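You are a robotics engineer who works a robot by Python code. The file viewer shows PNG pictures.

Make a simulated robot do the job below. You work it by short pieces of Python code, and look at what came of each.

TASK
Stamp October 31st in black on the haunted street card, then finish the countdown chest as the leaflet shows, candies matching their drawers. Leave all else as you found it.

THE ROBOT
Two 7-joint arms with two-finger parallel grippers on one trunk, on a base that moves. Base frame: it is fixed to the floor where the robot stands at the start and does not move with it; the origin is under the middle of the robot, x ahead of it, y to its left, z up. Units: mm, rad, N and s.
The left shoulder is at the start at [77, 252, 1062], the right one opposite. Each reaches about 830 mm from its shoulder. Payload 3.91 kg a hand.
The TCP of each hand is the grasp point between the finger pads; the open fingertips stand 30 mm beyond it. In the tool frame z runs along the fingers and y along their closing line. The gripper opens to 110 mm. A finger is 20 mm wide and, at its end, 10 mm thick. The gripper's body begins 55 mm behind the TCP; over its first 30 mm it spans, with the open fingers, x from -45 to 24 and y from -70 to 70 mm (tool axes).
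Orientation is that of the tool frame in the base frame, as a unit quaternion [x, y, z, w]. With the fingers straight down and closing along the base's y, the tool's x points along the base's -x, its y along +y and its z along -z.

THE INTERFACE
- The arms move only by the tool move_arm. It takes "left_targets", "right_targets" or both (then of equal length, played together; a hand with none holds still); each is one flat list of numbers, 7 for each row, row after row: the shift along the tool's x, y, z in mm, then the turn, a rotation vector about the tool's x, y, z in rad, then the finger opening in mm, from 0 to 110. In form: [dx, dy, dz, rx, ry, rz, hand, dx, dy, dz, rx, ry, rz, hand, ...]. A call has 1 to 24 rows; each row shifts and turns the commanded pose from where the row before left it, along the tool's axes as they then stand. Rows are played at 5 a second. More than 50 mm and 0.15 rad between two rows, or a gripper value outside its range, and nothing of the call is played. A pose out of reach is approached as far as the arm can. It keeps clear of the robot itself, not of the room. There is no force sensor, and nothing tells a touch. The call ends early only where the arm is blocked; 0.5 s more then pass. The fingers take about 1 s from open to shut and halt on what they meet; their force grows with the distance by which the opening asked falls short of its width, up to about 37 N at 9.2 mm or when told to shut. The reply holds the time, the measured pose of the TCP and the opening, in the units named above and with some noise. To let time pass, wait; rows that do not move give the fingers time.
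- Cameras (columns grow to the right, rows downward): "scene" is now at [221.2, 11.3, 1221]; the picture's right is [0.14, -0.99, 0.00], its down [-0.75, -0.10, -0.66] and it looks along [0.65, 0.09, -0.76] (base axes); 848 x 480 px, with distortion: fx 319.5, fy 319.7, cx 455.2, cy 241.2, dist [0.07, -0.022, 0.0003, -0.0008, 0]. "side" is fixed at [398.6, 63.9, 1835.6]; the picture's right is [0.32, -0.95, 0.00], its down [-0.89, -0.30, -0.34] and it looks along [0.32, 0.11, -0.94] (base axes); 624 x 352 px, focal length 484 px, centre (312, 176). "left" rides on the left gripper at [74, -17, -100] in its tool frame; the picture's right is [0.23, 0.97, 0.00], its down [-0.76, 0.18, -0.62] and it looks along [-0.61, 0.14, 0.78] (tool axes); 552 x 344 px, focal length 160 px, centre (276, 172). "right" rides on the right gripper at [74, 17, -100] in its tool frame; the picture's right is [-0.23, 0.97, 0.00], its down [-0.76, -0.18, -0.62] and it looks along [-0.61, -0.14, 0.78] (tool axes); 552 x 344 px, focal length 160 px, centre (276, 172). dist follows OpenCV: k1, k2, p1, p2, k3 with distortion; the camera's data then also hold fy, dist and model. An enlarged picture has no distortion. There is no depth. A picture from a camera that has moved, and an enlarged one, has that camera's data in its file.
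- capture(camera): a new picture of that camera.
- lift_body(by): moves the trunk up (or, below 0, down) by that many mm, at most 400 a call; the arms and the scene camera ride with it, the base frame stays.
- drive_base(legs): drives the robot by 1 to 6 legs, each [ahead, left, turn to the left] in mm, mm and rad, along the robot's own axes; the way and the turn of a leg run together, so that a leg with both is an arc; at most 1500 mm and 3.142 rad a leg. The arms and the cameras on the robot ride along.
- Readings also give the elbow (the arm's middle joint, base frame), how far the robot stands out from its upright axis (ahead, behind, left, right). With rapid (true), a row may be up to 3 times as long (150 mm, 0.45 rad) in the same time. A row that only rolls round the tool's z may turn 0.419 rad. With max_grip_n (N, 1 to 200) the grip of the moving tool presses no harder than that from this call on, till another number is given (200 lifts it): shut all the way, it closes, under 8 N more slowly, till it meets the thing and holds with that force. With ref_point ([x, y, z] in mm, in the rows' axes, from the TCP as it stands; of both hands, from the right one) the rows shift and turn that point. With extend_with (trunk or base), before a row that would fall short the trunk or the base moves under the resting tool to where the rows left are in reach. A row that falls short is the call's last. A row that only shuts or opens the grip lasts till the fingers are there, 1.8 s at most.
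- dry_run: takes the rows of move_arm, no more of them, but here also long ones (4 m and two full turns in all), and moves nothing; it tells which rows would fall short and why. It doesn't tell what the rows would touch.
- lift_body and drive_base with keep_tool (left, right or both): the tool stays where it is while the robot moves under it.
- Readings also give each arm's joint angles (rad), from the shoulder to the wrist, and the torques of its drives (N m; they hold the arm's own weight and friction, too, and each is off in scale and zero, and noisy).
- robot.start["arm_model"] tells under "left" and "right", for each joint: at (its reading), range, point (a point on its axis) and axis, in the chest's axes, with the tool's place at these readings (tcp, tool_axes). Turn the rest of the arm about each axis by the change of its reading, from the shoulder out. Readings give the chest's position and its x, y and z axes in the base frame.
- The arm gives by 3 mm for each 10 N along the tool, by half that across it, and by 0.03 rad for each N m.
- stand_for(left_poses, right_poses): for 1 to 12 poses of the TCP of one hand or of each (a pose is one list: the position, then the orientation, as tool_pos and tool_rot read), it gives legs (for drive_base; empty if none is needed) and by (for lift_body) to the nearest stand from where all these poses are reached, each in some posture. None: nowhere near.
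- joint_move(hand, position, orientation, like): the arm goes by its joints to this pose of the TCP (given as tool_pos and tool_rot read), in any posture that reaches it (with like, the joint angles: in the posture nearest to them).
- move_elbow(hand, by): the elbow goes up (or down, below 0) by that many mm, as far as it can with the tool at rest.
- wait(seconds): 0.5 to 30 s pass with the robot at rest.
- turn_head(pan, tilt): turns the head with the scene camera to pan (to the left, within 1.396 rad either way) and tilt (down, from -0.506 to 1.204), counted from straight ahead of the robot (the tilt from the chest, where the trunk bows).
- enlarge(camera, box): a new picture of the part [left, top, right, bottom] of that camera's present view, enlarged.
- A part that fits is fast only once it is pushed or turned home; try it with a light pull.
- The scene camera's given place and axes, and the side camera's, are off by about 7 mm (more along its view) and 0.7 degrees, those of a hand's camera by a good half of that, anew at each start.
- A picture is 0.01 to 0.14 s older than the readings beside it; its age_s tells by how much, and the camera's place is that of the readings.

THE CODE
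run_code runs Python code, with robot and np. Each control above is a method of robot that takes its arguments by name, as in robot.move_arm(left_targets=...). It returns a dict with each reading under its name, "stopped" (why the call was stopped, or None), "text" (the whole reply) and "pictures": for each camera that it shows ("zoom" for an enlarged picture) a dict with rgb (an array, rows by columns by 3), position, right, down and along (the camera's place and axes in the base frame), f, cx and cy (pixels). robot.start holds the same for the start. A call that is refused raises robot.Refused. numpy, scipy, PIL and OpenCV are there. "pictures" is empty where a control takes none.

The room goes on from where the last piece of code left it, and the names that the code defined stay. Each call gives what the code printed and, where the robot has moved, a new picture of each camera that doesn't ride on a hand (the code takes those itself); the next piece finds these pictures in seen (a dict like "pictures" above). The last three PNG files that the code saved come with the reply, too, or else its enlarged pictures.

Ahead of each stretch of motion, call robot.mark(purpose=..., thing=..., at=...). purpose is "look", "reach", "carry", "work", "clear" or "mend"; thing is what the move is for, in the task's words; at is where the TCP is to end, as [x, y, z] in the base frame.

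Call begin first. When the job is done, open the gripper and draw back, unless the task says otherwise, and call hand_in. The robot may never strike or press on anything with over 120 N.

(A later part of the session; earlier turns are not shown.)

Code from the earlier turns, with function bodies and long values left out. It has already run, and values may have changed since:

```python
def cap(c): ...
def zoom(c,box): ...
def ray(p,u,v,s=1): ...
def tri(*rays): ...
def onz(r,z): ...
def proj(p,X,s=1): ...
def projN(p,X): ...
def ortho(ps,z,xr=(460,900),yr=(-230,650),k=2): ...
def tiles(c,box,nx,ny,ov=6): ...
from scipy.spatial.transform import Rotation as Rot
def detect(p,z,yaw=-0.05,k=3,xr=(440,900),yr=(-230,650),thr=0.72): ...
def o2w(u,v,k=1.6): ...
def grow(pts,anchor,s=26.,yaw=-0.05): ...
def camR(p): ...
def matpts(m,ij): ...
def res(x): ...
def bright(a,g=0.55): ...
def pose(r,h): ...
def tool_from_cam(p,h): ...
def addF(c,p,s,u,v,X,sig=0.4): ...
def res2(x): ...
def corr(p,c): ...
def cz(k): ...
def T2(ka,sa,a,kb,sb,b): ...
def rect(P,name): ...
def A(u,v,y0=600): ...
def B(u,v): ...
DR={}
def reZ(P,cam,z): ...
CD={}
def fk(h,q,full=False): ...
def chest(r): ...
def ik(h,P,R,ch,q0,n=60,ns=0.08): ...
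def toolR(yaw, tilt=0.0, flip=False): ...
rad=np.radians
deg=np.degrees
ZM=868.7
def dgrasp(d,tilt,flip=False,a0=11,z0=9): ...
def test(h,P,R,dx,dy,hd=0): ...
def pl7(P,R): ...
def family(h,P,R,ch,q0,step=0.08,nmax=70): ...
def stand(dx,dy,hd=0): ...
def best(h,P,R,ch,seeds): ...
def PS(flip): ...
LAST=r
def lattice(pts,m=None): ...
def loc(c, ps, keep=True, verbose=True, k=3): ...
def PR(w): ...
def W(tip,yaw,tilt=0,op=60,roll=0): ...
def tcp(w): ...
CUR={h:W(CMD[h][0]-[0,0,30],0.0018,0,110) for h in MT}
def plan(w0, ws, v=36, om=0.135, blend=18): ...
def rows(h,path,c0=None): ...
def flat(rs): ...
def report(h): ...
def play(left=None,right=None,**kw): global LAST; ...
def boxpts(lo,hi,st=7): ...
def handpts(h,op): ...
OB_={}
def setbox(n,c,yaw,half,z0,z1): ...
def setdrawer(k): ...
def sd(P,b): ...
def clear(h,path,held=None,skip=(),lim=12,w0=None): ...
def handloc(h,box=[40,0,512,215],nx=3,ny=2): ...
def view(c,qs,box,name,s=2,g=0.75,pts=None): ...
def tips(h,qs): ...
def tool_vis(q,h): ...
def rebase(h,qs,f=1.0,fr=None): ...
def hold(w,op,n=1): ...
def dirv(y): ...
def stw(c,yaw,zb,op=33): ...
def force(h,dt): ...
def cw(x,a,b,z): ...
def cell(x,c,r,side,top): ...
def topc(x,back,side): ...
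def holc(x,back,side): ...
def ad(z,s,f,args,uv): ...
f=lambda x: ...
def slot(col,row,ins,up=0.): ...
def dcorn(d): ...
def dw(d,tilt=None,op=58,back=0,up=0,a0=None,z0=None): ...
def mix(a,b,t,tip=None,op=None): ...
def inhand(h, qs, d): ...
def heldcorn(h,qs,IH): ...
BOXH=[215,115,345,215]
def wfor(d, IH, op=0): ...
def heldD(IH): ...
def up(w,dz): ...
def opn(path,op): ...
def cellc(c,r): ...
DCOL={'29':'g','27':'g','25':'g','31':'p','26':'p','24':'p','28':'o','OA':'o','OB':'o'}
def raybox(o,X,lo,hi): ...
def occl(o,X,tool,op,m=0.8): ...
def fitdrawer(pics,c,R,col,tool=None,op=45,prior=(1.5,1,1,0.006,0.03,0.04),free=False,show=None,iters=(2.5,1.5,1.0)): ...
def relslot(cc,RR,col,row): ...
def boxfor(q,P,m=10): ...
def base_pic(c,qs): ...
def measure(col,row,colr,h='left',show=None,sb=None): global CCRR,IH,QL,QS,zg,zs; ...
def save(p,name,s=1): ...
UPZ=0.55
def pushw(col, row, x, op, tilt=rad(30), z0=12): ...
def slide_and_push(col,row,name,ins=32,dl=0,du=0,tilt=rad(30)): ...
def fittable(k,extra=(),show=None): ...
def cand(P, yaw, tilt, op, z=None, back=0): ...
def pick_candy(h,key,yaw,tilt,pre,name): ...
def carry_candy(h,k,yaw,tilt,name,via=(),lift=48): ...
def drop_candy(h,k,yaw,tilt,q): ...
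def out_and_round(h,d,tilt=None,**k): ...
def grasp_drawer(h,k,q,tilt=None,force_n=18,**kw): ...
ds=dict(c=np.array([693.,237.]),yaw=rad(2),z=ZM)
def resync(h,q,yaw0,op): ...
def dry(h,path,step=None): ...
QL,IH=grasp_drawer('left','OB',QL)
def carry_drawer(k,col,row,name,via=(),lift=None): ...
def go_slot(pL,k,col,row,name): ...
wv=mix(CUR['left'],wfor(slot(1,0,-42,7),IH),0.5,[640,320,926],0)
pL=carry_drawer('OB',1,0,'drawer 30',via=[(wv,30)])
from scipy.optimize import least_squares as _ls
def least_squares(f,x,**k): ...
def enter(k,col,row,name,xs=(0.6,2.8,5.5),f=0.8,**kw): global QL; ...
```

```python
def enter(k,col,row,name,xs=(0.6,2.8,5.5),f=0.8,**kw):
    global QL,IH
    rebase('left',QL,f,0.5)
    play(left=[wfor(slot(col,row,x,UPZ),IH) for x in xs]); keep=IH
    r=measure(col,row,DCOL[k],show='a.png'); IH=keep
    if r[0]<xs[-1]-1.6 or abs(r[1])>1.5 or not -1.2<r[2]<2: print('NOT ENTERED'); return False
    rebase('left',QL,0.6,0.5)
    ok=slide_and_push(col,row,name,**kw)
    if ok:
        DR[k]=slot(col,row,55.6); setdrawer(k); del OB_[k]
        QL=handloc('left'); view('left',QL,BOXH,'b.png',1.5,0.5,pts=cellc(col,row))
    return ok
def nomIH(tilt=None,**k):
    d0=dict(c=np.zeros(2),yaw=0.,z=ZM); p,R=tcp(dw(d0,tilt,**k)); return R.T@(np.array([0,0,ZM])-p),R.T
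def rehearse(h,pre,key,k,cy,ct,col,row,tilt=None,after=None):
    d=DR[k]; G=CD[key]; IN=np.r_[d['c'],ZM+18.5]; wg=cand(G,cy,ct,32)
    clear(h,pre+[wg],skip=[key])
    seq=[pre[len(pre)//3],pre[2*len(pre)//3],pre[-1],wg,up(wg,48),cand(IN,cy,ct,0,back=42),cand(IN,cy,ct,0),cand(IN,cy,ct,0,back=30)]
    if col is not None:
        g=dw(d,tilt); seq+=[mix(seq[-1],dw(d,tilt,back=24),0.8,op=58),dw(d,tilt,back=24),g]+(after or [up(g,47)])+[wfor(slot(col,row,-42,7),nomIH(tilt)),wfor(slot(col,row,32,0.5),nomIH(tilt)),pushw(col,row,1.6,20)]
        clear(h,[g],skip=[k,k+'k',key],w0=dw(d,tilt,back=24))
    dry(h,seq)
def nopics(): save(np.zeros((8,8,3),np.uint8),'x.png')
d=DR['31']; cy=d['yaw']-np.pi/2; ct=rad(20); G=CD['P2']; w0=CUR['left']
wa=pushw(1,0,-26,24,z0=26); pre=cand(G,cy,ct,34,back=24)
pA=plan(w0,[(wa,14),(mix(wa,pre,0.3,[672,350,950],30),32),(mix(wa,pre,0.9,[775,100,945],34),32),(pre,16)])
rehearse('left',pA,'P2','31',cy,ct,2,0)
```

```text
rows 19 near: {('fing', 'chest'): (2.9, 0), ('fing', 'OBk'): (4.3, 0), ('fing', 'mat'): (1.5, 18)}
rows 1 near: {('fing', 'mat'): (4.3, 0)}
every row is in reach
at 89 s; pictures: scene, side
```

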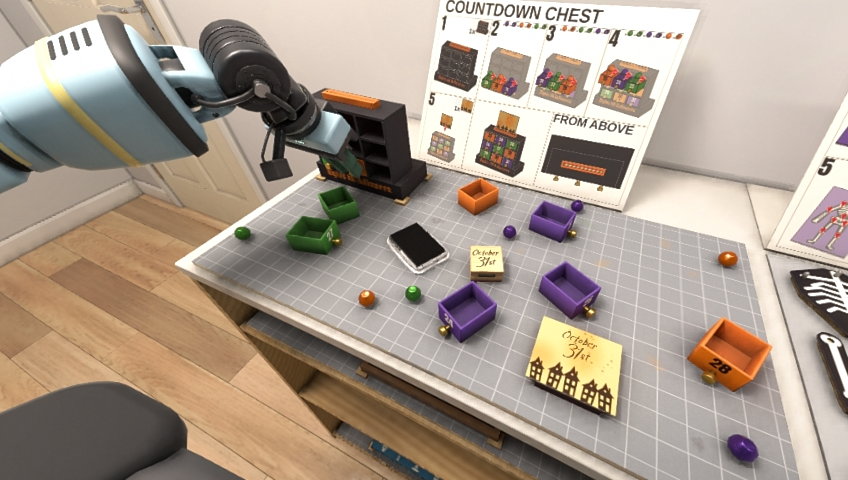

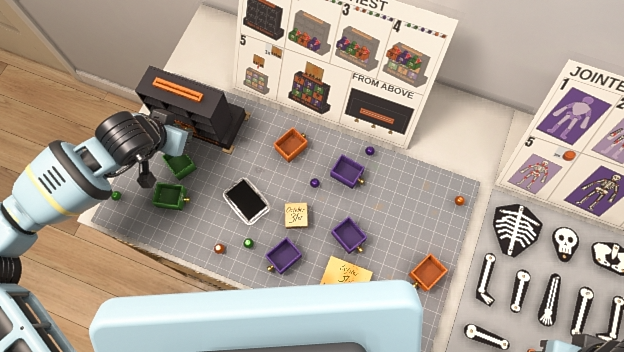

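```python
ct=rad(16); pre=cand(G,cy,ct,34,back=24)
pA=plan(w0,[(wa,14),(mix(wa,pre,0.3,[672,350,950],30),32),(mix(wa,pre,0.9,[778,100,945],34),32),(pre,16)])
rehearse('left',pA,'P2','31',cy,ct,2,0)
robot.mark(purpose='clear',thing='drawer 30',at=list(tcp(wa)[0])); play(left=pA[:2])
pick_candy('left','P2',cy,ct,pA[2:],'purple candy')
QL=carry_candy('left','31',cy,ct,'purple candy')
```

```text
rows 19 near: {('fing', 'chest'): (2.9, 0), ('fing', 'OBk'): (4.3, 0), ('fing', 'mat'): (2.1, 18)}
rows 1 near: {('fing', 'mat'): (4.3, 0)}
every row is in reach
left t 89.9 tcp [671.5 458.9 955.6] err [-3.1  0.6 -1.4] rot err mrad [-2. -4.  2.] open 24.3 q [ 2.24  1.24 -1.52  1.85 -1.77  1.26 -2.56] chest z 1072.0 stopped None
left t 93.5 tcp [792.5  79.8 924.9] err [-2.1  0.5 -0.5] rot err mrad [ 2. -4.  2.] open 34.2 q [ 2.2   0.04 -1.54  0.86 -1.7   1.4  -2.57] chest z 1074.3 stopped None
loc left 47 / 47 shift [ 0.36 -0.18 -0.53] rot mrad [-0.3 -1.2  0.9] rms 0.034
 vis tcp [794.73  79.18 924.7 ] vis-cmd [ 0.09 -0.09 -0.72] rot mrad [ 1.5 -4.6  3.1]
left t 95.6 tcp [798.7  77.8 904.1] err [-2.4  0.2  1.2] rot err mrad [-1.  0.  1.] open 20.1 q [ 2.17  0.02 -1.55  0.81 -1.71  1.37 -2.59] chest z 1074.3 stopped None
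rows 6 near: {('fing', 'mat'): (8.6, 0), ('held', 'mat'): (4.8, 0), ('held', '31'): (0.6, 5), ('fing', '31'): (4.4, 5)}
left t 97.3 tcp [729.  111.8 936.9] err [-2.2 -0.3  0.2] rot err mrad [-1.  0.  1.] open 20.1 q [ 2.22  0.29 -1.54  1.36 -1.7   1.46 -2.32] chest z 1074.3 stopped None
loc left 96 / 96 shift [-0.75  0.28 -0.63] rot mrad [ 1.8  0.3 -0.5] rms 0.036
 vis tcp [730.01 111.73 936.38] vis-cmd [-1.19 -0.34 -0.33] rot mrad [-0.1 -3.1  2.3]
at 97 s; pictures: scene, side, a.png
```

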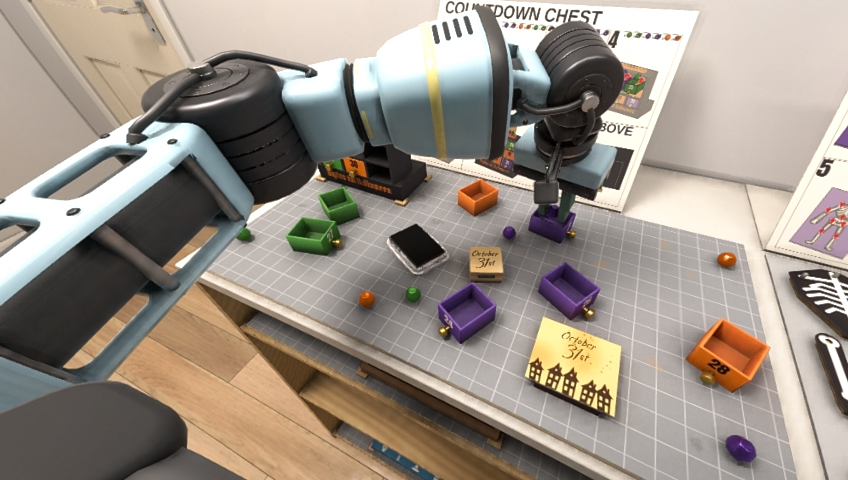

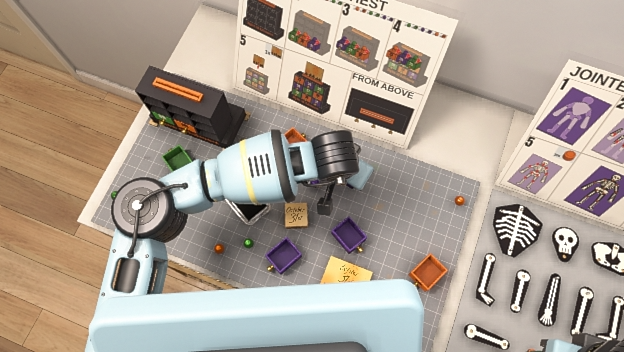

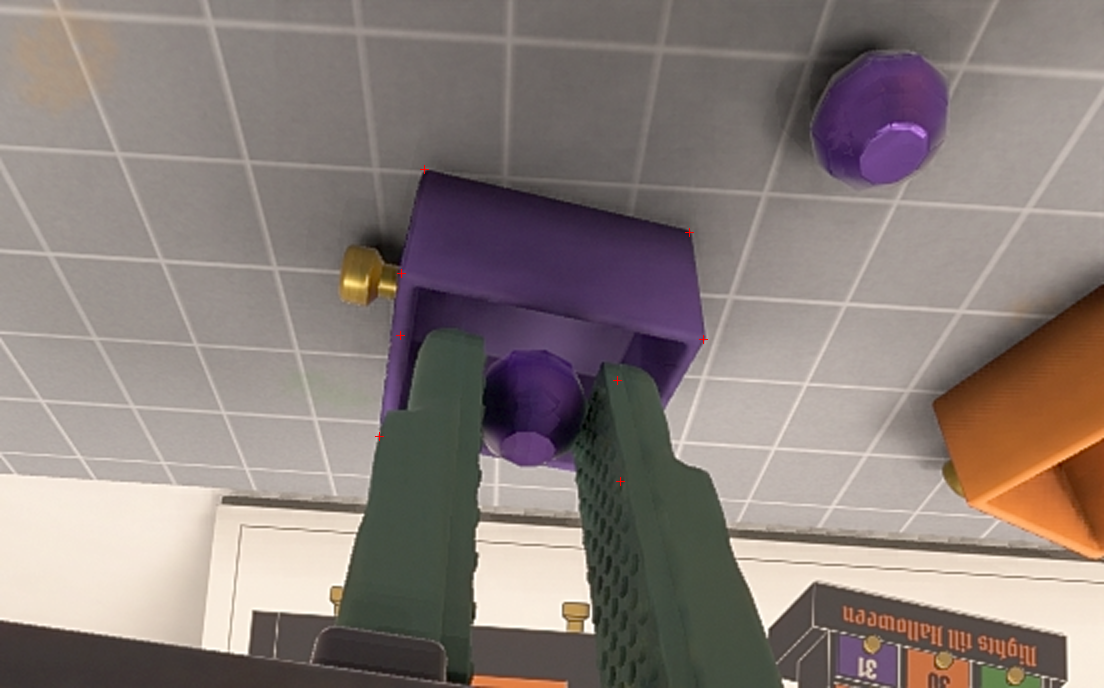

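```python
def refit(h,k,q,show='a.png'):
    d_=DR[k]; z=view(h,q,boxfor(base_pic(h,q),dcorn(d_),14),None); tv=tool_vis(q[0],h)
    c_,R_=fitdrawer([z],np.r_[d_['c'],ZM],Rot.from_euler('z',d_['yaw']).as_matrix(),DCOL[k],tv,LAST[h+'_opening'],prior=(2,2,0.05,0.001,0.001,0.05),show=show,iters=(3.5,2,1))
    y=np.arctan2(R_[1,0],R_[0,0]); d_['c']=c_[:2]; d_['yaw']+=(y-d_['yaw']+np.pi)%(2*np.pi)-np.pi; setdrawer(k); print(k,d_['c'],deg(d_['yaw']))
def round_to(k,name,tilt=None,**kw):
    global QL
    d=DR[k]; pE=out_and_round('left',d,tilt,**kw); clear('left',pE[2:],w0=pE[1]); dry('left',pE+[dw(d,tilt,**kw)])
    robot.mark(purpose='reach',thing=name,at=list(tcp(dw(d,tilt,**kw))[0]))
    play(left=pE); QL=handloc('left'); refit('left',k,QL)
drop_candy('left','31',cy,ct,QL)
round_to('31','drawer 31')
```

```text
left t 98.6 tcp [736.9 109.8 911.8] err [-1.5 -0.4  1.5] rot err mrad [ 1.  2. -8.] open 23.4 q [ 2.18  0.27 -1.55  1.32 -1.73  1.42 -2.35] chest z 1074.3 stopped None
rows 12 near: {('fing', '31'): (3.3, 0)}
every row is in reach
left t 102.0 tcp [732.8  70.5 926.9] err [-2.3  0.1  0.8] rot err mrad [-0.  5.  1.] open 57.5 q [ 2.23 -0.22 -1.67  0.66 -1.77  1.83 -1.  ] chest z 1074.8 stopped None
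loc left 59 / 59 shift [ 0.16 -2.01 -0.58] rot mrad [-0.4  0.3 -0.8] rms 0.061
 vis tcp [734.86  70.05 926.58] vis-cmd [-0.26 -0.4   0.44] rot mrad [2.3 4.1 1.8]
fit n 66 [66] med 0.06 shift [0.04 0.28 0.04] rot deg [ 0.02 -0.    0.41]
31 [744.69 108.63] 75.92616263469453
at 102 s; pictures: scene, side, a.png
```

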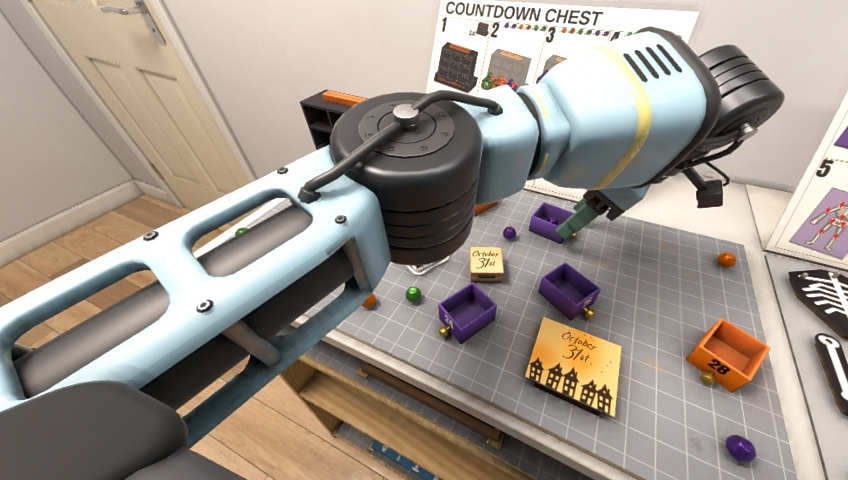

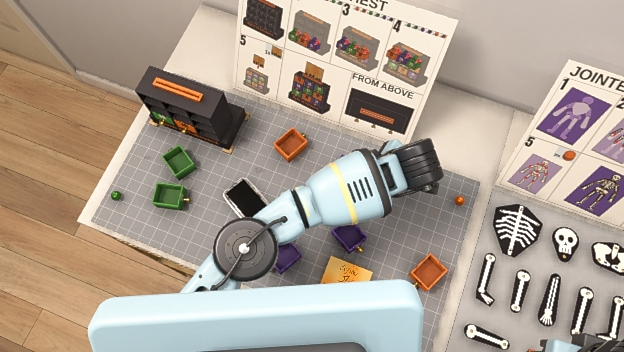

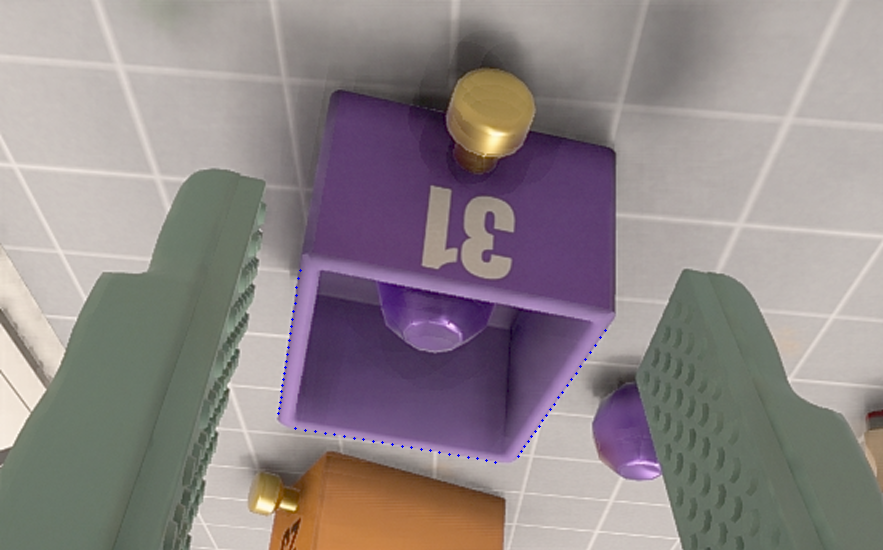

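```python
_fd=fitdrawer
class Gain(np.ndarray): pass
def fitdrawer(pics,c,R,col,*a,**k):
    global bright
    g={'p':2.6,'g':1.3,'o':1.0}[col]; b0=bright
    bright=lambda a_,g_=0.55:b0(np.clip(a_/g,0,255),g_)
    try: return _fd([dict(z,rgb=z['rgb'].astype(np.float32)*g) for z in pics],c,R,col,*a,**k)
    finally: bright=b0
refit('left','31',QL,'b.png')
QL,IH=grasp_drawer('left','31',QL)
wv=mix(CUR['left'],wfor(slot(2,0,-42,7),IH),0.65,[655,260,926],0)
pL=carry_drawer('31',2,0,'drawer 31',via=[(wv,30)])
```

```text
fit n 122 [122] med 0.05 shift [-0.29 -0.03  0.07] rot deg [ 0.01 -0.03  0.23]
31 [744.65 108.35] 76.15484141240822
left t 104.0 tcp [736.5  81.  905.3] err [-1.2  1.   0.9] rot err mrad [ 2.  3. -2.] open 45.2 q [ 2.2  -0.19 -1.68  0.69 -1.78  1.8  -0.98] chest z 1074.8 stopped None
loc left 40 / 40 shift [ 0.64 -1.97 -1.1 ] rot mrad [-0.5  0.1 -1.3] rms 0.049
 vis tcp [738.34  79.73 905.23] vis-cmd [ 0.68 -0.29  0.84] rot mrad [ 1.9  2.4 -3. ]
rows 18 near: {('fing', 'mat'): (10.2, 0), ('held', 'mat'): (5.0, 0), ('held', '25'): (5.0, 17), ('fing', '25'): (10.2, 17), ('held', 'chest'): (6.6, 17), ('held', 'cbase'): (6.7, 17)}
every row is in reach
at 104 s; pictures: scene, side, b.png
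```

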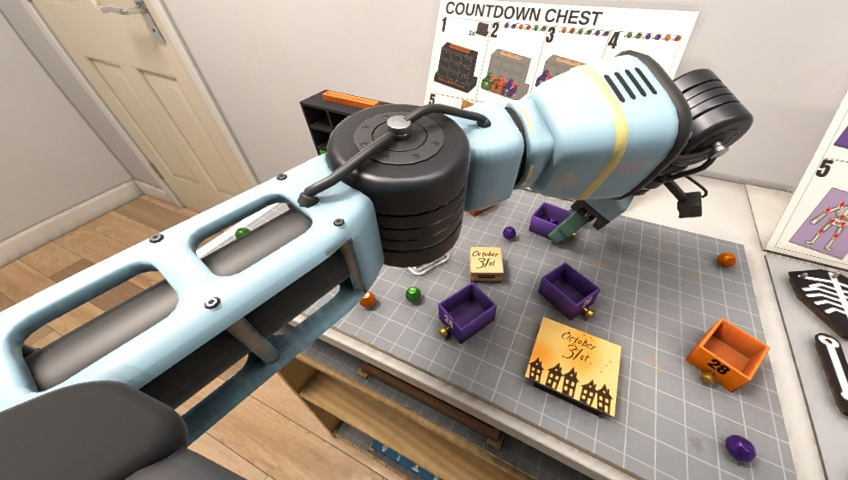

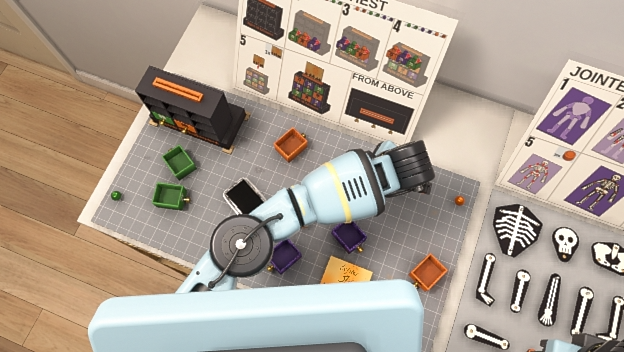

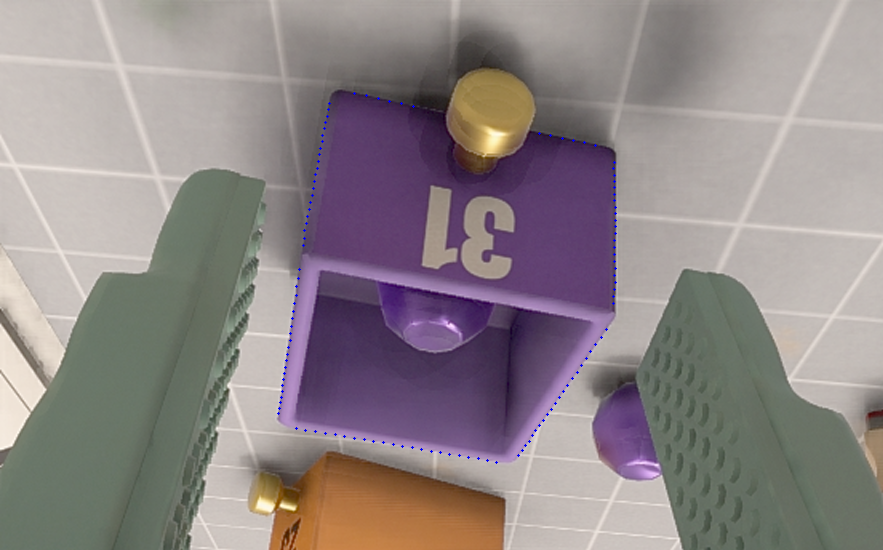

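```python
go_slot(pL,'31',2,0,'drawer 31')
```

```text
left t 108.0 tcp [657.4 412.4 942.6] err [0.6 0.6 0.3] rot err mrad [-3. -2. -0.] open 45.2 q [ 2.3   1.17 -1.64  1.92 -1.76  1.29 -2.42] chest z 1078.2 stopped None
loc left 76 / 76 shift [ 0.02 -0.14  0.58] rot mrad [ 0.8 -1.3 -0.8] rms 0.048
 vis tcp [660.29 412.55 941.91] vis-cmd [ 3.53  0.8  -0.36] rot mrad [-3.8 -4.5 -3.2]
fit n 169 [95, 74] med 0.1 shift [-0.07 -0.07  0.11] rot deg [ 0.03 -0.37  0.01]
rear (in,left,up) [-2.43  0.63  0.75] front [-57.42   0.8    0.13] roll,pitch,yaw deg [-0.18 -0.64 -0.18]
left t 108.9 tcp [657.7 412.1 942.5] err [-3.5  0.5  0.1] rot err mrad [ 2.  1. -3.] open 45.2 q [ 2.3   1.16 -1.64  1.91 -1.75  1.3  -2.43] chest z 1078.2 stopped None
loc left 77 / 77 shift [ 0.29 -0.8   0.99] rot mrad [1.  0.1 1.3] rms 0.048
 vis tcp [660.49 412.23 941.84] vis-cmd [-0.68  0.66 -0.51] rot mrad [ 1.3  0.3 -3.6]
fit n 169 [94, 75] med 0.1 shift [ 0.17  0.02 -0.09] rot deg [-0.02 -0.09 -0.05]
rear (in,left,up) [-2.46  0.45 -0.03] front [-57.46   0.69  -0.09] roll,pitch,yaw deg [ 0.05 -0.07 -0.25]
at 109 s; pictures: scene, side, a.png
```

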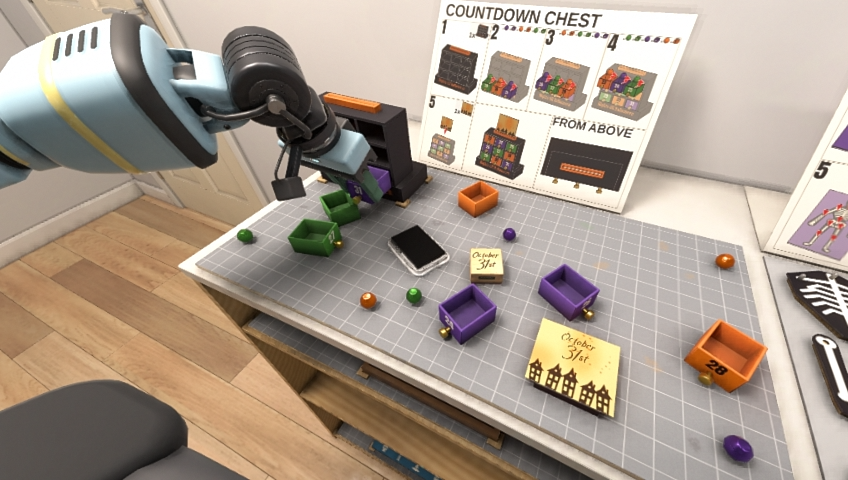

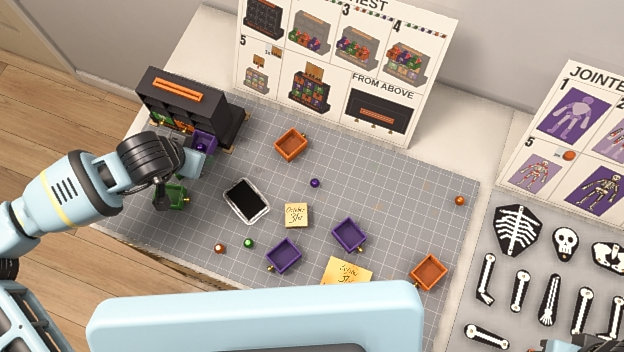

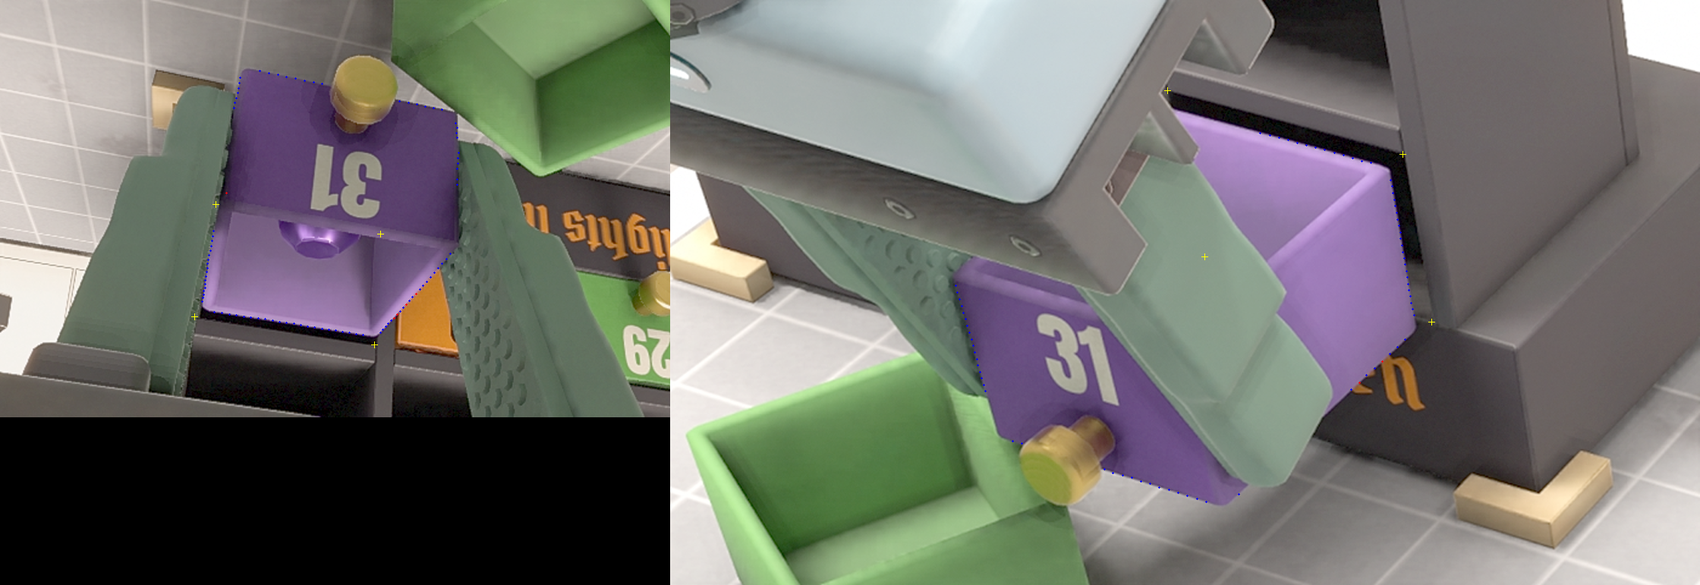

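```python
def fine(k,col,row,r=None):
    r=relslot(*CCRR,col,row) if r is None else r
    for x in (-1.0,-0.8):
        if abs(r[1])<0.55 and abs(r[2]-UPZ)<0.42: return True
        rebase('left',QL,0.9,0.4); play(left=[wfor(slot(col,row,x,UPZ),IH)]); r=measure(col,row,DCOL[k],show='a.png')
    return abs(r[1])<0.65 and abs(r[2]-UPZ)<0.5
if fine('31',2,0): print(enter('31',2,0,'drawer 31',f=0.6))
```

```text
rear (in,left,up) [-2.46  0.45 -0.03] front [-57.46   0.69  -0.09] roll,pitch,yaw deg [ 0.05 -0.07 -0.25]
left t 109.3 tcp [658.1 410.6 943. ] err [-3.8 -0.9  0.5] rot err mrad [ 2. -0. -4.] open 45.2 q [ 2.3   1.15 -1.64  1.91 -1.75  1.31 -2.42] chest z 1078.2 stopped None
loc left 79 / 79 shift [-0.32 -0.74 -1.78] rot mrad [-1.2  0.2  0.3] rms 0.047
 vis tcp [661.17 411.03 942.64] vis-cmd [-0.77 -0.44  0.16] rot mrad [ 0.6 -1.1 -4.2]
fit n 175 [99, 76] med 0.1 shift [-0.15  0.    0.06] rot deg [ 0.01  0.02 -0.  ]
rear (in,left,up) [-1.85 -0.7   0.82] front [-56.85  -0.47   0.78] roll,pitch,yaw deg [ 0.05 -0.04 -0.24]
left t 109.7 tcp [660.8 411.6 944.1] err [-1.5  0.1  1.7] rot err mrad [1. 1. 4.] open 45.2 q [ 2.3   1.15 -1.64  1.91 -1.75  1.31 -2.41] chest z 1078.2 stopped None
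loc left 77 / 77 shift [ 0.77 -0.36 -0.02] rot mrad [ 1.1 -0.4 -1. ] rms 0.046
 vis tcp [662.19 411.23 942.82] vis-cmd [-0.1  -0.22  0.41] rot mrad [ 0.3 -0.9  4.5]
fit n 177 [101, 76] med 0.1 shift [-0.11  0.01  0.06] rot deg [-0.01  0.07  0.09]
rear (in,left,up) [-0.96  0.09  1.04] front [-55.96  -0.24   1.05] roll,pitch,yaw deg [0.01 0.02 0.35]
left t 110.7 tcp [668.  410.5 943.6] err [-0.6 -0.6  1.3] rot err mrad [ 2.  4. -1.] open 45.2 q [ 2.3   1.13 -1.64  1.88 -1.75  1.3  -2.44] chest z 1078.2 stopped None
loc left 75 / 75 shift [-0.38  0.15  0.57] rot mrad [ 1.7 -0.  -0.6] rms 0.04
 vis tcp [668.79 411.15 942.34] vis-cmd [0.15 0.06 0.03] rot mrad [ 0.8  1.  -2.3]
fit n 118 [74, 44] med 0.1 shift [ 0.25  0.07 -0.01] rot deg [ 0.07 -0.4   0.13]
rear (in,left,up) [5.86 0.1  0.7 ] front [-49.14   0.1    0.38] roll,pitch,yaw deg [ 0.11 -0.34  0.  ]
left t 112.1 tcp [693.2 409.9 942.6] err [-1.9  0.4  0.4] rot err mrad [ 2.  4. -1.] open 45.2 q [ 2.29  1.07 -1.63  1.77 -1.74  1.29 -2.48] chest z 1078.2 stopped None
left t 112.6 tcp [693.2 409.8 942.7] err [-1.9  0.3  0.5] rot err mrad [ 2.  4. -1.] open 55.4 q [ 2.29  1.07 -1.63  1.77 -1.74  1.29 -2.48] chest z 1078.2 stopped None
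left t 116.3 tcp [694.5 409.9 945.3] err [-2.9  0.7  2.1] rot err mrad [-3.  8.  5.] open 20.4 q [ 2.26  1.1  -1.61  1.83 -1.82  1.23 -2.43] chest z 1078.3 stopped None
loc left 59 / 59 shift [-0.41  0.41 -0.16] rot mrad [-1.3  0.1  0.2] rms 0.044
 vis tcp [696.21 409.29 943.77] vis-cmd [-1.21  0.05  0.6 ] rot mrad [-4.2  6.7  3.5]
True
at 116 s; pictures: scene, side, a.png, b.png
```

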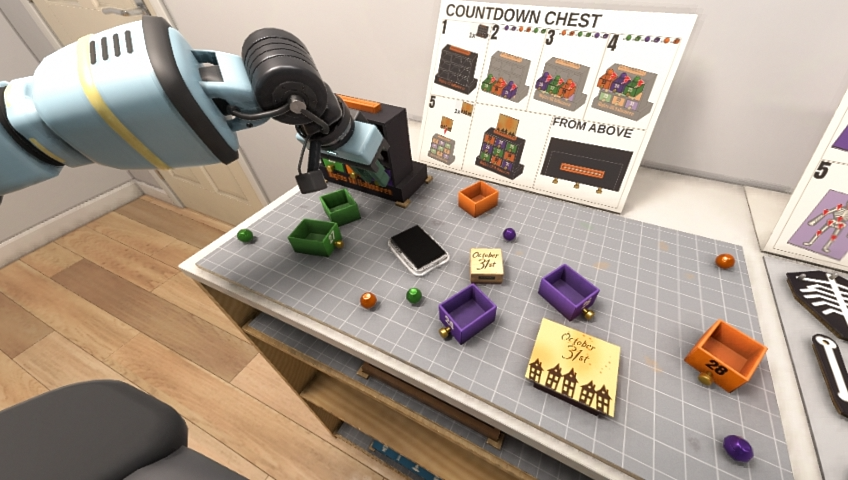

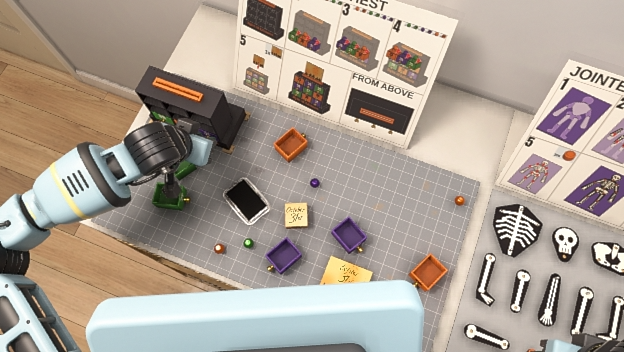

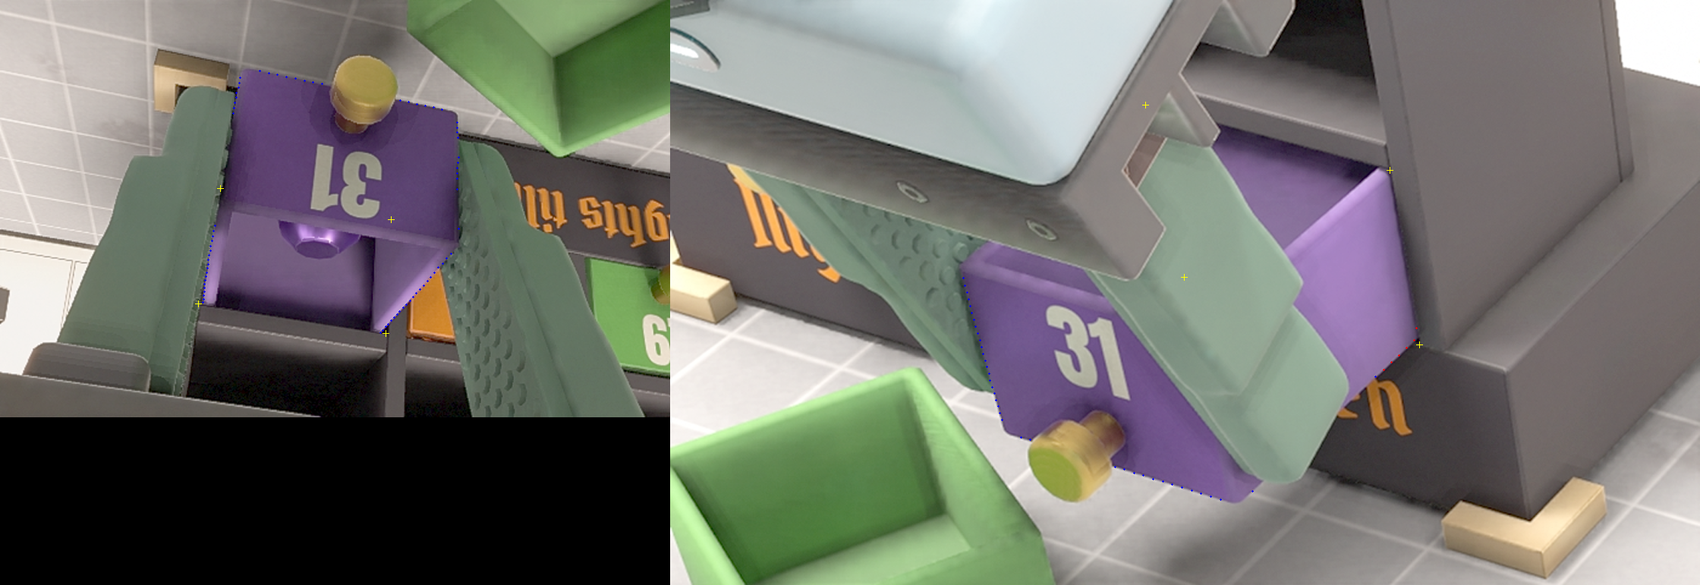

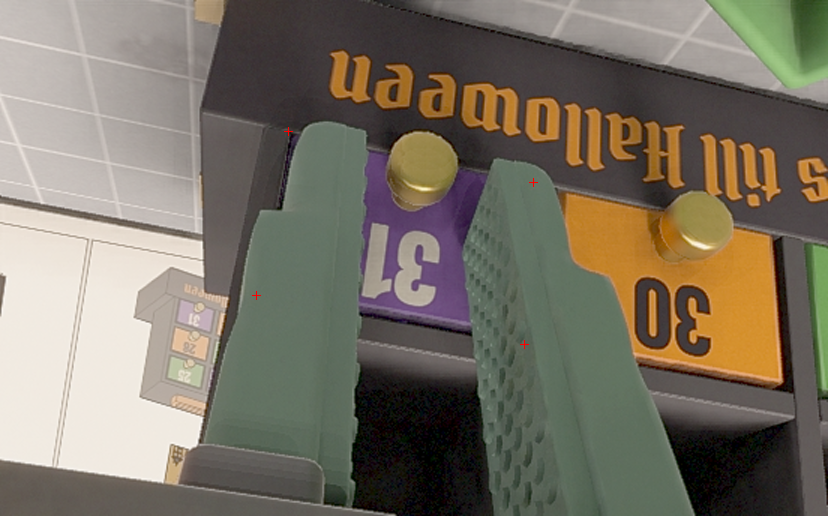

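```python
QS=loc('scene',tiles('scene',[200,200,760,420],3,2)); fittable('25'); fittable('OA')
d=DR['27']; cy=d['yaw']-np.pi/2; ct=0; G=CD['G1']; w0=CUR['left']
wa=pushw(2,0,-26,24,z0=24); pre=cand(G,cy,ct,34,back=24)
pA=plan(w0,[(wa,14),(mix(wa,pre,0.9,[556,542,935],34),30),(pre,16)])
rehearse('left',pA,'G1','27',cy,ct,1,1)
for op in (52,54): clear('left',[dw(d,op=op)],skip=['27','27k'],w0=dw(d,op=op,back=24))
nopics()
```

```text
loc scene 242 / 242 shift [ 0.49 -0.54 -0.28] rot mrad [-0.2  0.   0. ] rms 0.041
fit n 144 [103, 41] med 0.05 shift [-0.73  0.09  0.03] rot deg [-0.02  0.01  0.72]
25 [653.99 453.96] -124.1738769349505
fit n 259 [132, 127] med 0.05 shift [ 0.43 -0.68 -0.05] rot deg [ 0.02 -0.    0.13]
OA [765.45 241.47] 151.73442731954842
rows 11 near: {('fing', 'chest'): (3.2, 0), ('fing', '31k'): (4.3, 0), ('fing', 'mat'): (4.6, 10)}
rows 1 near: {('fing', '25'): (2.2, 0), ('fing', 'mat'): (4.3, 0)}
every row is in reach
rows 1 near: {('fing', '25'): (5.1, 0), ('fing', 'mat'): (4.3, 0)}
rows 1 near: {('fing', '25'): (4.1, 0), ('fing', 'mat'): (4.3, 0)}
at 116 s; pictures: scene, side, x.png
```

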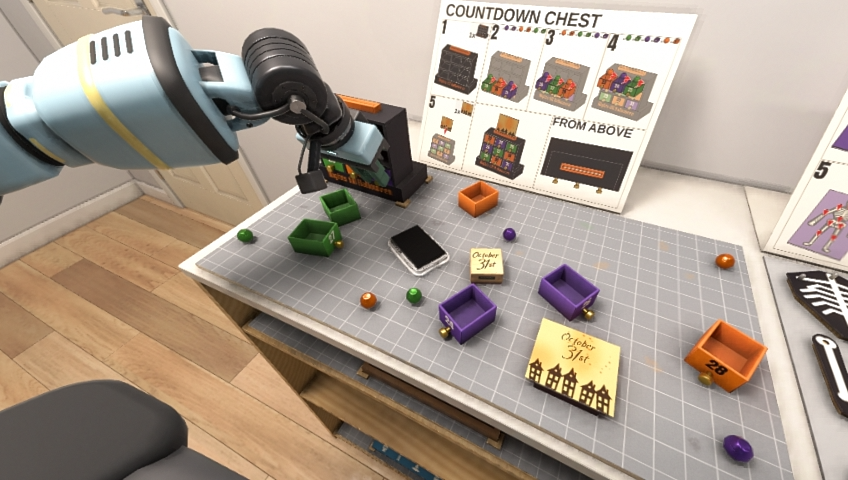

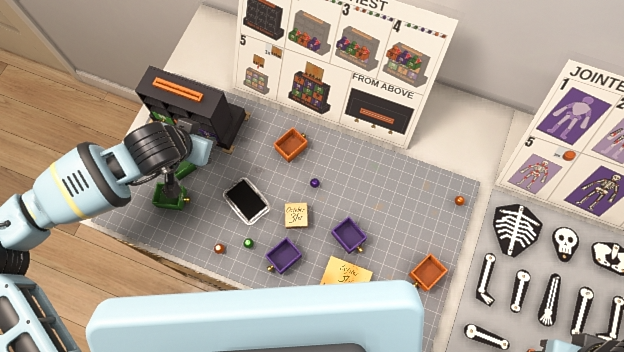

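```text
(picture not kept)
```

```python
robot.mark(purpose='clear',thing='drawer 31',at=list(tcp(wa)[0])); play(left=pA[:2])
pick_candy('left','G1',cy,ct,pA[2:],'green candy')
QL=carry_candy('left','27',cy,ct,'green candy')
```

```text
left t 117.0 tcp [665.7 414.8 957.2] err [-2.9  0.5  2.5] rot err mrad [ 1.  1. -4.] open 24.6 q [ 2.29  1.17 -1.61  1.93 -1.81  1.27 -2.4 ] chest z 1079.7 stopped None
left t 119.2 tcp [543.6 553.6 929.6] err [-2.8  0.3  2.3] rot err mrad [-2.  4.  5.] open 33.7 q [ 2.29  1.44 -1.57  1.81 -1.51  1.72 -2.59] chest z 1072.7 stopped None
loc left 45 / 45 shift [0.01 0.03 0.12] rot mrad [-0.   0.4 -0.4] rms 0.04
 vis tcp [547.11 554.02 928.59] vis-cmd [0.72 0.7  1.29] rot mrad [-1.6  2.6  4.4]
left t 121.3 tcp [543.8 552.1 904.1] err [-2.6 -1.2  0.8] rot err mrad [-0.  2. -1.] open 20.4 q [ 2.24  1.45 -1.59  1.83 -1.53  1.65 -2.59] chest z 1072.7 stopped None
rows 7 near: {('fing', 'mat'): (10.8, 0), ('held', 'mat'): (6.8, 0), ('held', '27'): (4.0, 6), ('fing', '27'): (8.0, 6)}
left t 123.1 tcp [576.5 444.1 938.8] err [-1.7  0.8  0.1] rot err mrad [-0.  4.  1.] open 20.3 q [ 2.33  1.2  -1.62  1.88 -1.45  1.69 -2.29] chest z 1074.3 stopped None
loc left 80 / 80 shift [ 1.31 -0.12  0.75] rot mrad [1.3 0.8 0.2] rms 0.039
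 vis tcp [578.45 443.43 938.86] vis-cmd [0.2  0.14 0.16] rot mrad [-0.2  2.8 -0.9]
at 123 s; pictures: scene, side, a.png
```

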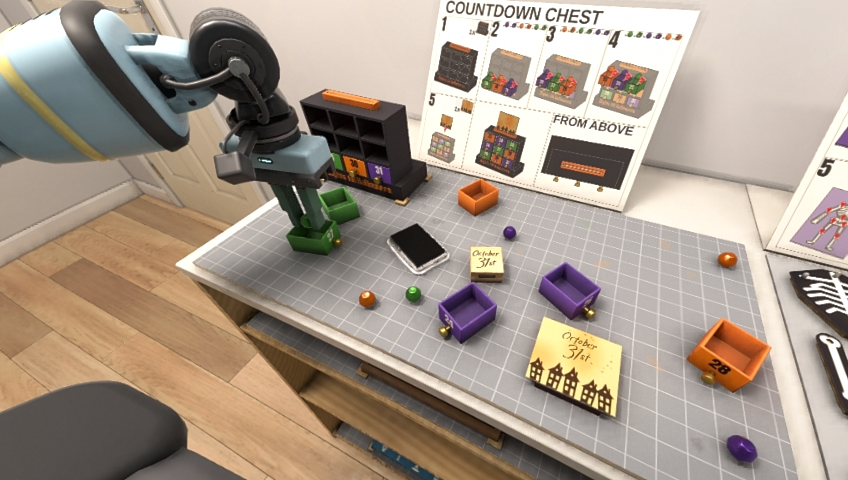

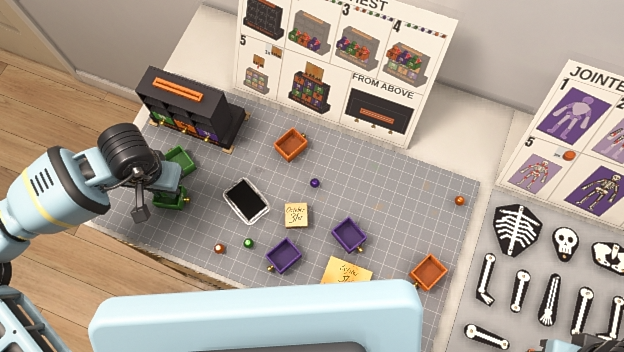

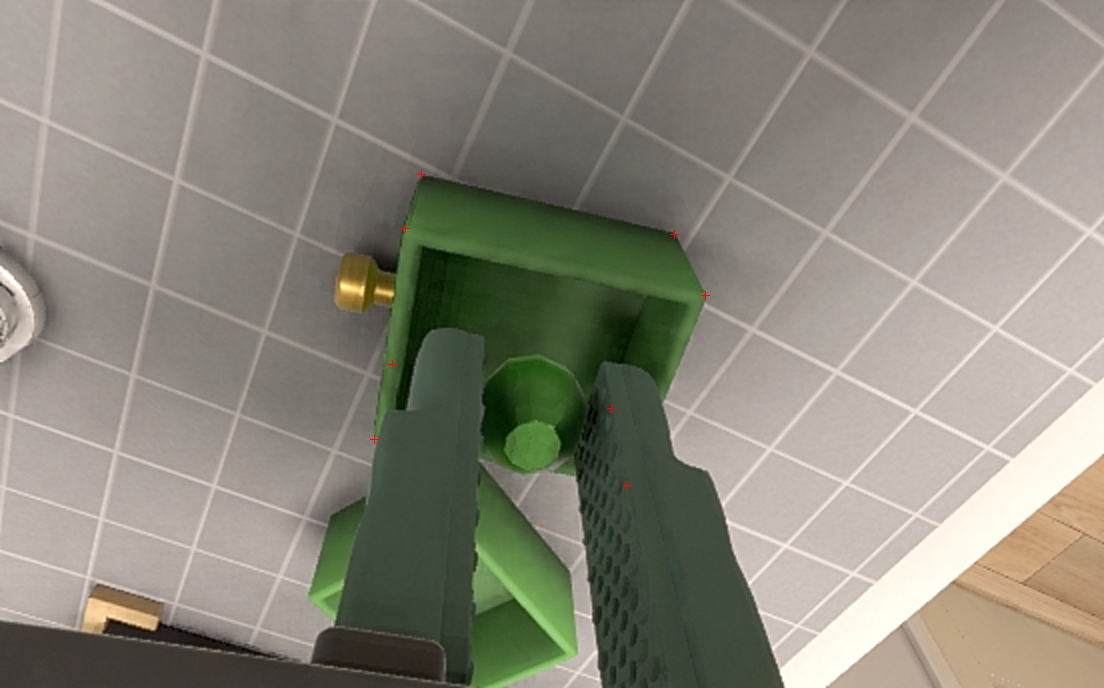

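```python
drop_candy('left','27',cy,ct,QL)
round_to('27','drawer 27',op=54)
```

```text
left t 124.4 tcp [575.4 443.  912.7] err [-2.8 -0.3  1.5] rot err mrad [-0.  4.  1.] open 23.4 q [ 2.28  1.22 -1.63  1.9  -1.49  1.63 -2.29] chest z 1074.3 stopped None
rows 12 near: {('fing', '27'): (4.4, 11), ('fing', '25'): (10.9, 11)}
every row is in reach
left t 127.8 tcp [582.3 404.  926.7] err [-2.7 -0.6  0.6] rot err mrad [5. 7. 1.] open 56.5 q [ 2.5   0.9  -1.92  1.9  -1.57  1.85 -0.46] chest z 1070.7 stopped None
loc left 47 / 47 shift [ 2.45 -0.04 -1.37] rot mrad [-0.9 -0.2  0.6] rms 0.052
 vis tcp [584.34 402.87 926.14] vis-cmd [-0.67 -1.69 -0.01] rot mrad [6.  6.3 1.4]
fit n 119 [119] med 0.09 shift [ 0.18 -0.17  0.08] rot deg [ 0.01 -0.04  0.24]
27 [578.38 443.5 ] 100.1647530247177
at 128 s; pictures: scene, side, a.png
```

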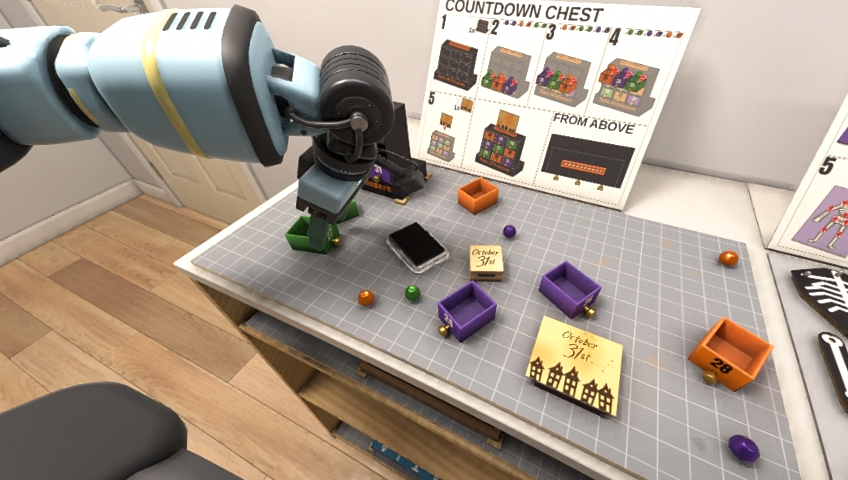

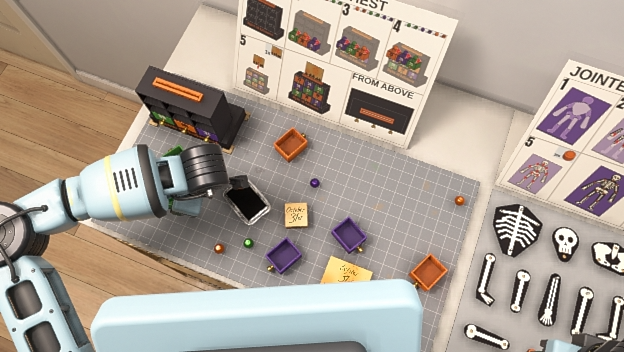

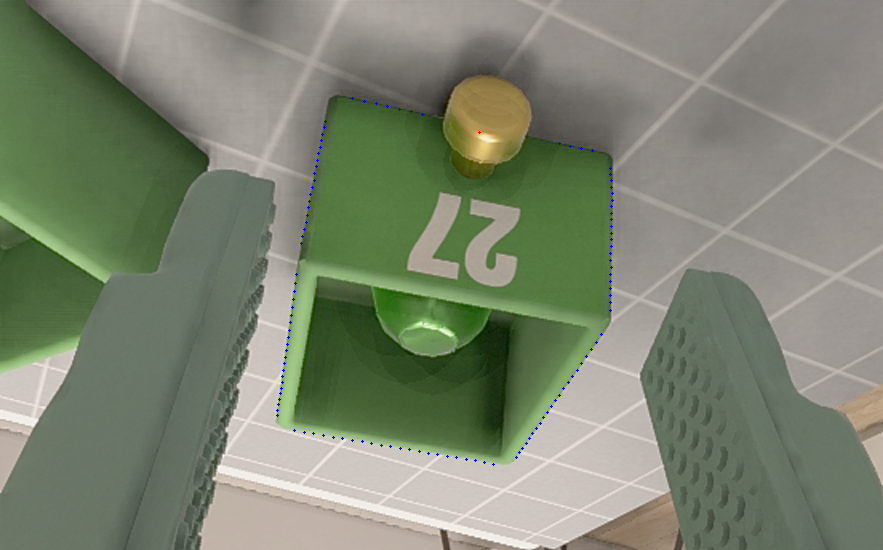

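```python
def carry_drawer(k,col,row,name,via=(),lift=None,ptilt=rad(30)):
    w0=CUR['left']; lift=lift or 47
    wA=wfor(slot(col,row,-42,4),IH); wB=wfor(slot(col,row,-26,UPZ+0.3),IH); wC=wfor(slot(col,row,-7.5,UPZ),IH)
    pL=plan(w0,[(up(w0,lift),18)]+list(via)+[(wA,30),(wB,12),(wC,8)],blend=14)
    clear('left',opn(pL,45),heldD(IH),w0=opn([w0],45)[0]); dry('left',pL+[wfor(slot(col,row,32,UPZ),IH)]+[pushw(col,row,1.6,20,ptilt)]); return pL
QL,IH=grasp_drawer('left','27',QL,op=53)
pL=carry_drawer('27',1,1,'drawer 27',lift=50)
go_slot(pL,'27',1,1,'drawer 27')
```

```text
left t 129.5 tcp [581.3 417.1 906.6] err [-2.2  2.3  2.2] rot err mrad [-4. -4. -4.] open 45.4 q [ 2.46  0.94 -1.93  1.92 -1.62  1.81 -0.47] chest z 1070.7 stopped None
loc left 36 / 36 shift [ 2.3  -1.64  0.03] rot mrad [ 2.6 -0.1 -0.6] rms 0.049
 vis tcp [583.48 416.29 905.03] vis-cmd [-0.05  1.51  0.64] rot mrad [-0.2 -3.  -3.2]
rows 19 near: {('fing', '25'): (8.3, 0), ('fing', 'mat'): (10.1, 0), ('held', 'mat'): (5.2, 0), ('held', 'chest'): (8.0, 18)}
every row is in reach
left t 133.7 tcp [656.6 463.5 979.9] err [-3.5 -0.4 -0.2] rot err mrad [-0. -2. -2.] open 45.4 q [ 2.58  1.23 -1.84  1.83 -1.61  1.3  -2.59] chest z 1071.2 stopped None
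loc left 74 / 74 shift [ 0.62  0.31 -0.77] rot mrad [-0.7 -0.9 -0.5] rms 0.043
 vis tcp [659.54 464.17 979.24] vis-cmd [-0.56  0.24 -0.86] rot mrad [-1.1 -4.2 -0.6]
fit n 203 [113, 90] med 0.11 shift [ 0.13  0.19 -0.01] rot deg [ 0.39 -0.44 -0.02]
rear (in,left,up) [-7.79  0.33  0.13] front [-62.79   0.38  -0.53] roll,pitch,yaw deg [ 0.34 -0.68 -0.05]
left t 134.6 tcp [663.1 464.4 981.6] err [-2.7  0.8  1.3] rot err mrad [-1.  6. -4.] open 45.4 q [ 2.57  1.2  -1.83  1.79 -1.59  1.31 -2.61] chest z 1071.2 stopped None
loc left 71 / 71 shift [-0.49  0.07 -0.1 ] rot mrad [-0.4 -0.2  0.3] rms 0.042
 vis tcp [665.53 464.53 980.52] vis-cmd [-0.31  0.91  0.2 ] rot mrad [-0.9  4.3 -2. ]
fit n 206 [114, 92] med 0.09 shift [ 0.1   0.05 -0.03] rot deg [0.1  0.08 0.1 ]
rear (in,left,up) [-2.32  0.84  0.45] front [-57.32   0.85   0.76] roll,pitch,yaw deg [ 0.04  0.32 -0.01]
at 135 s; pictures: scene, side, a.png
```

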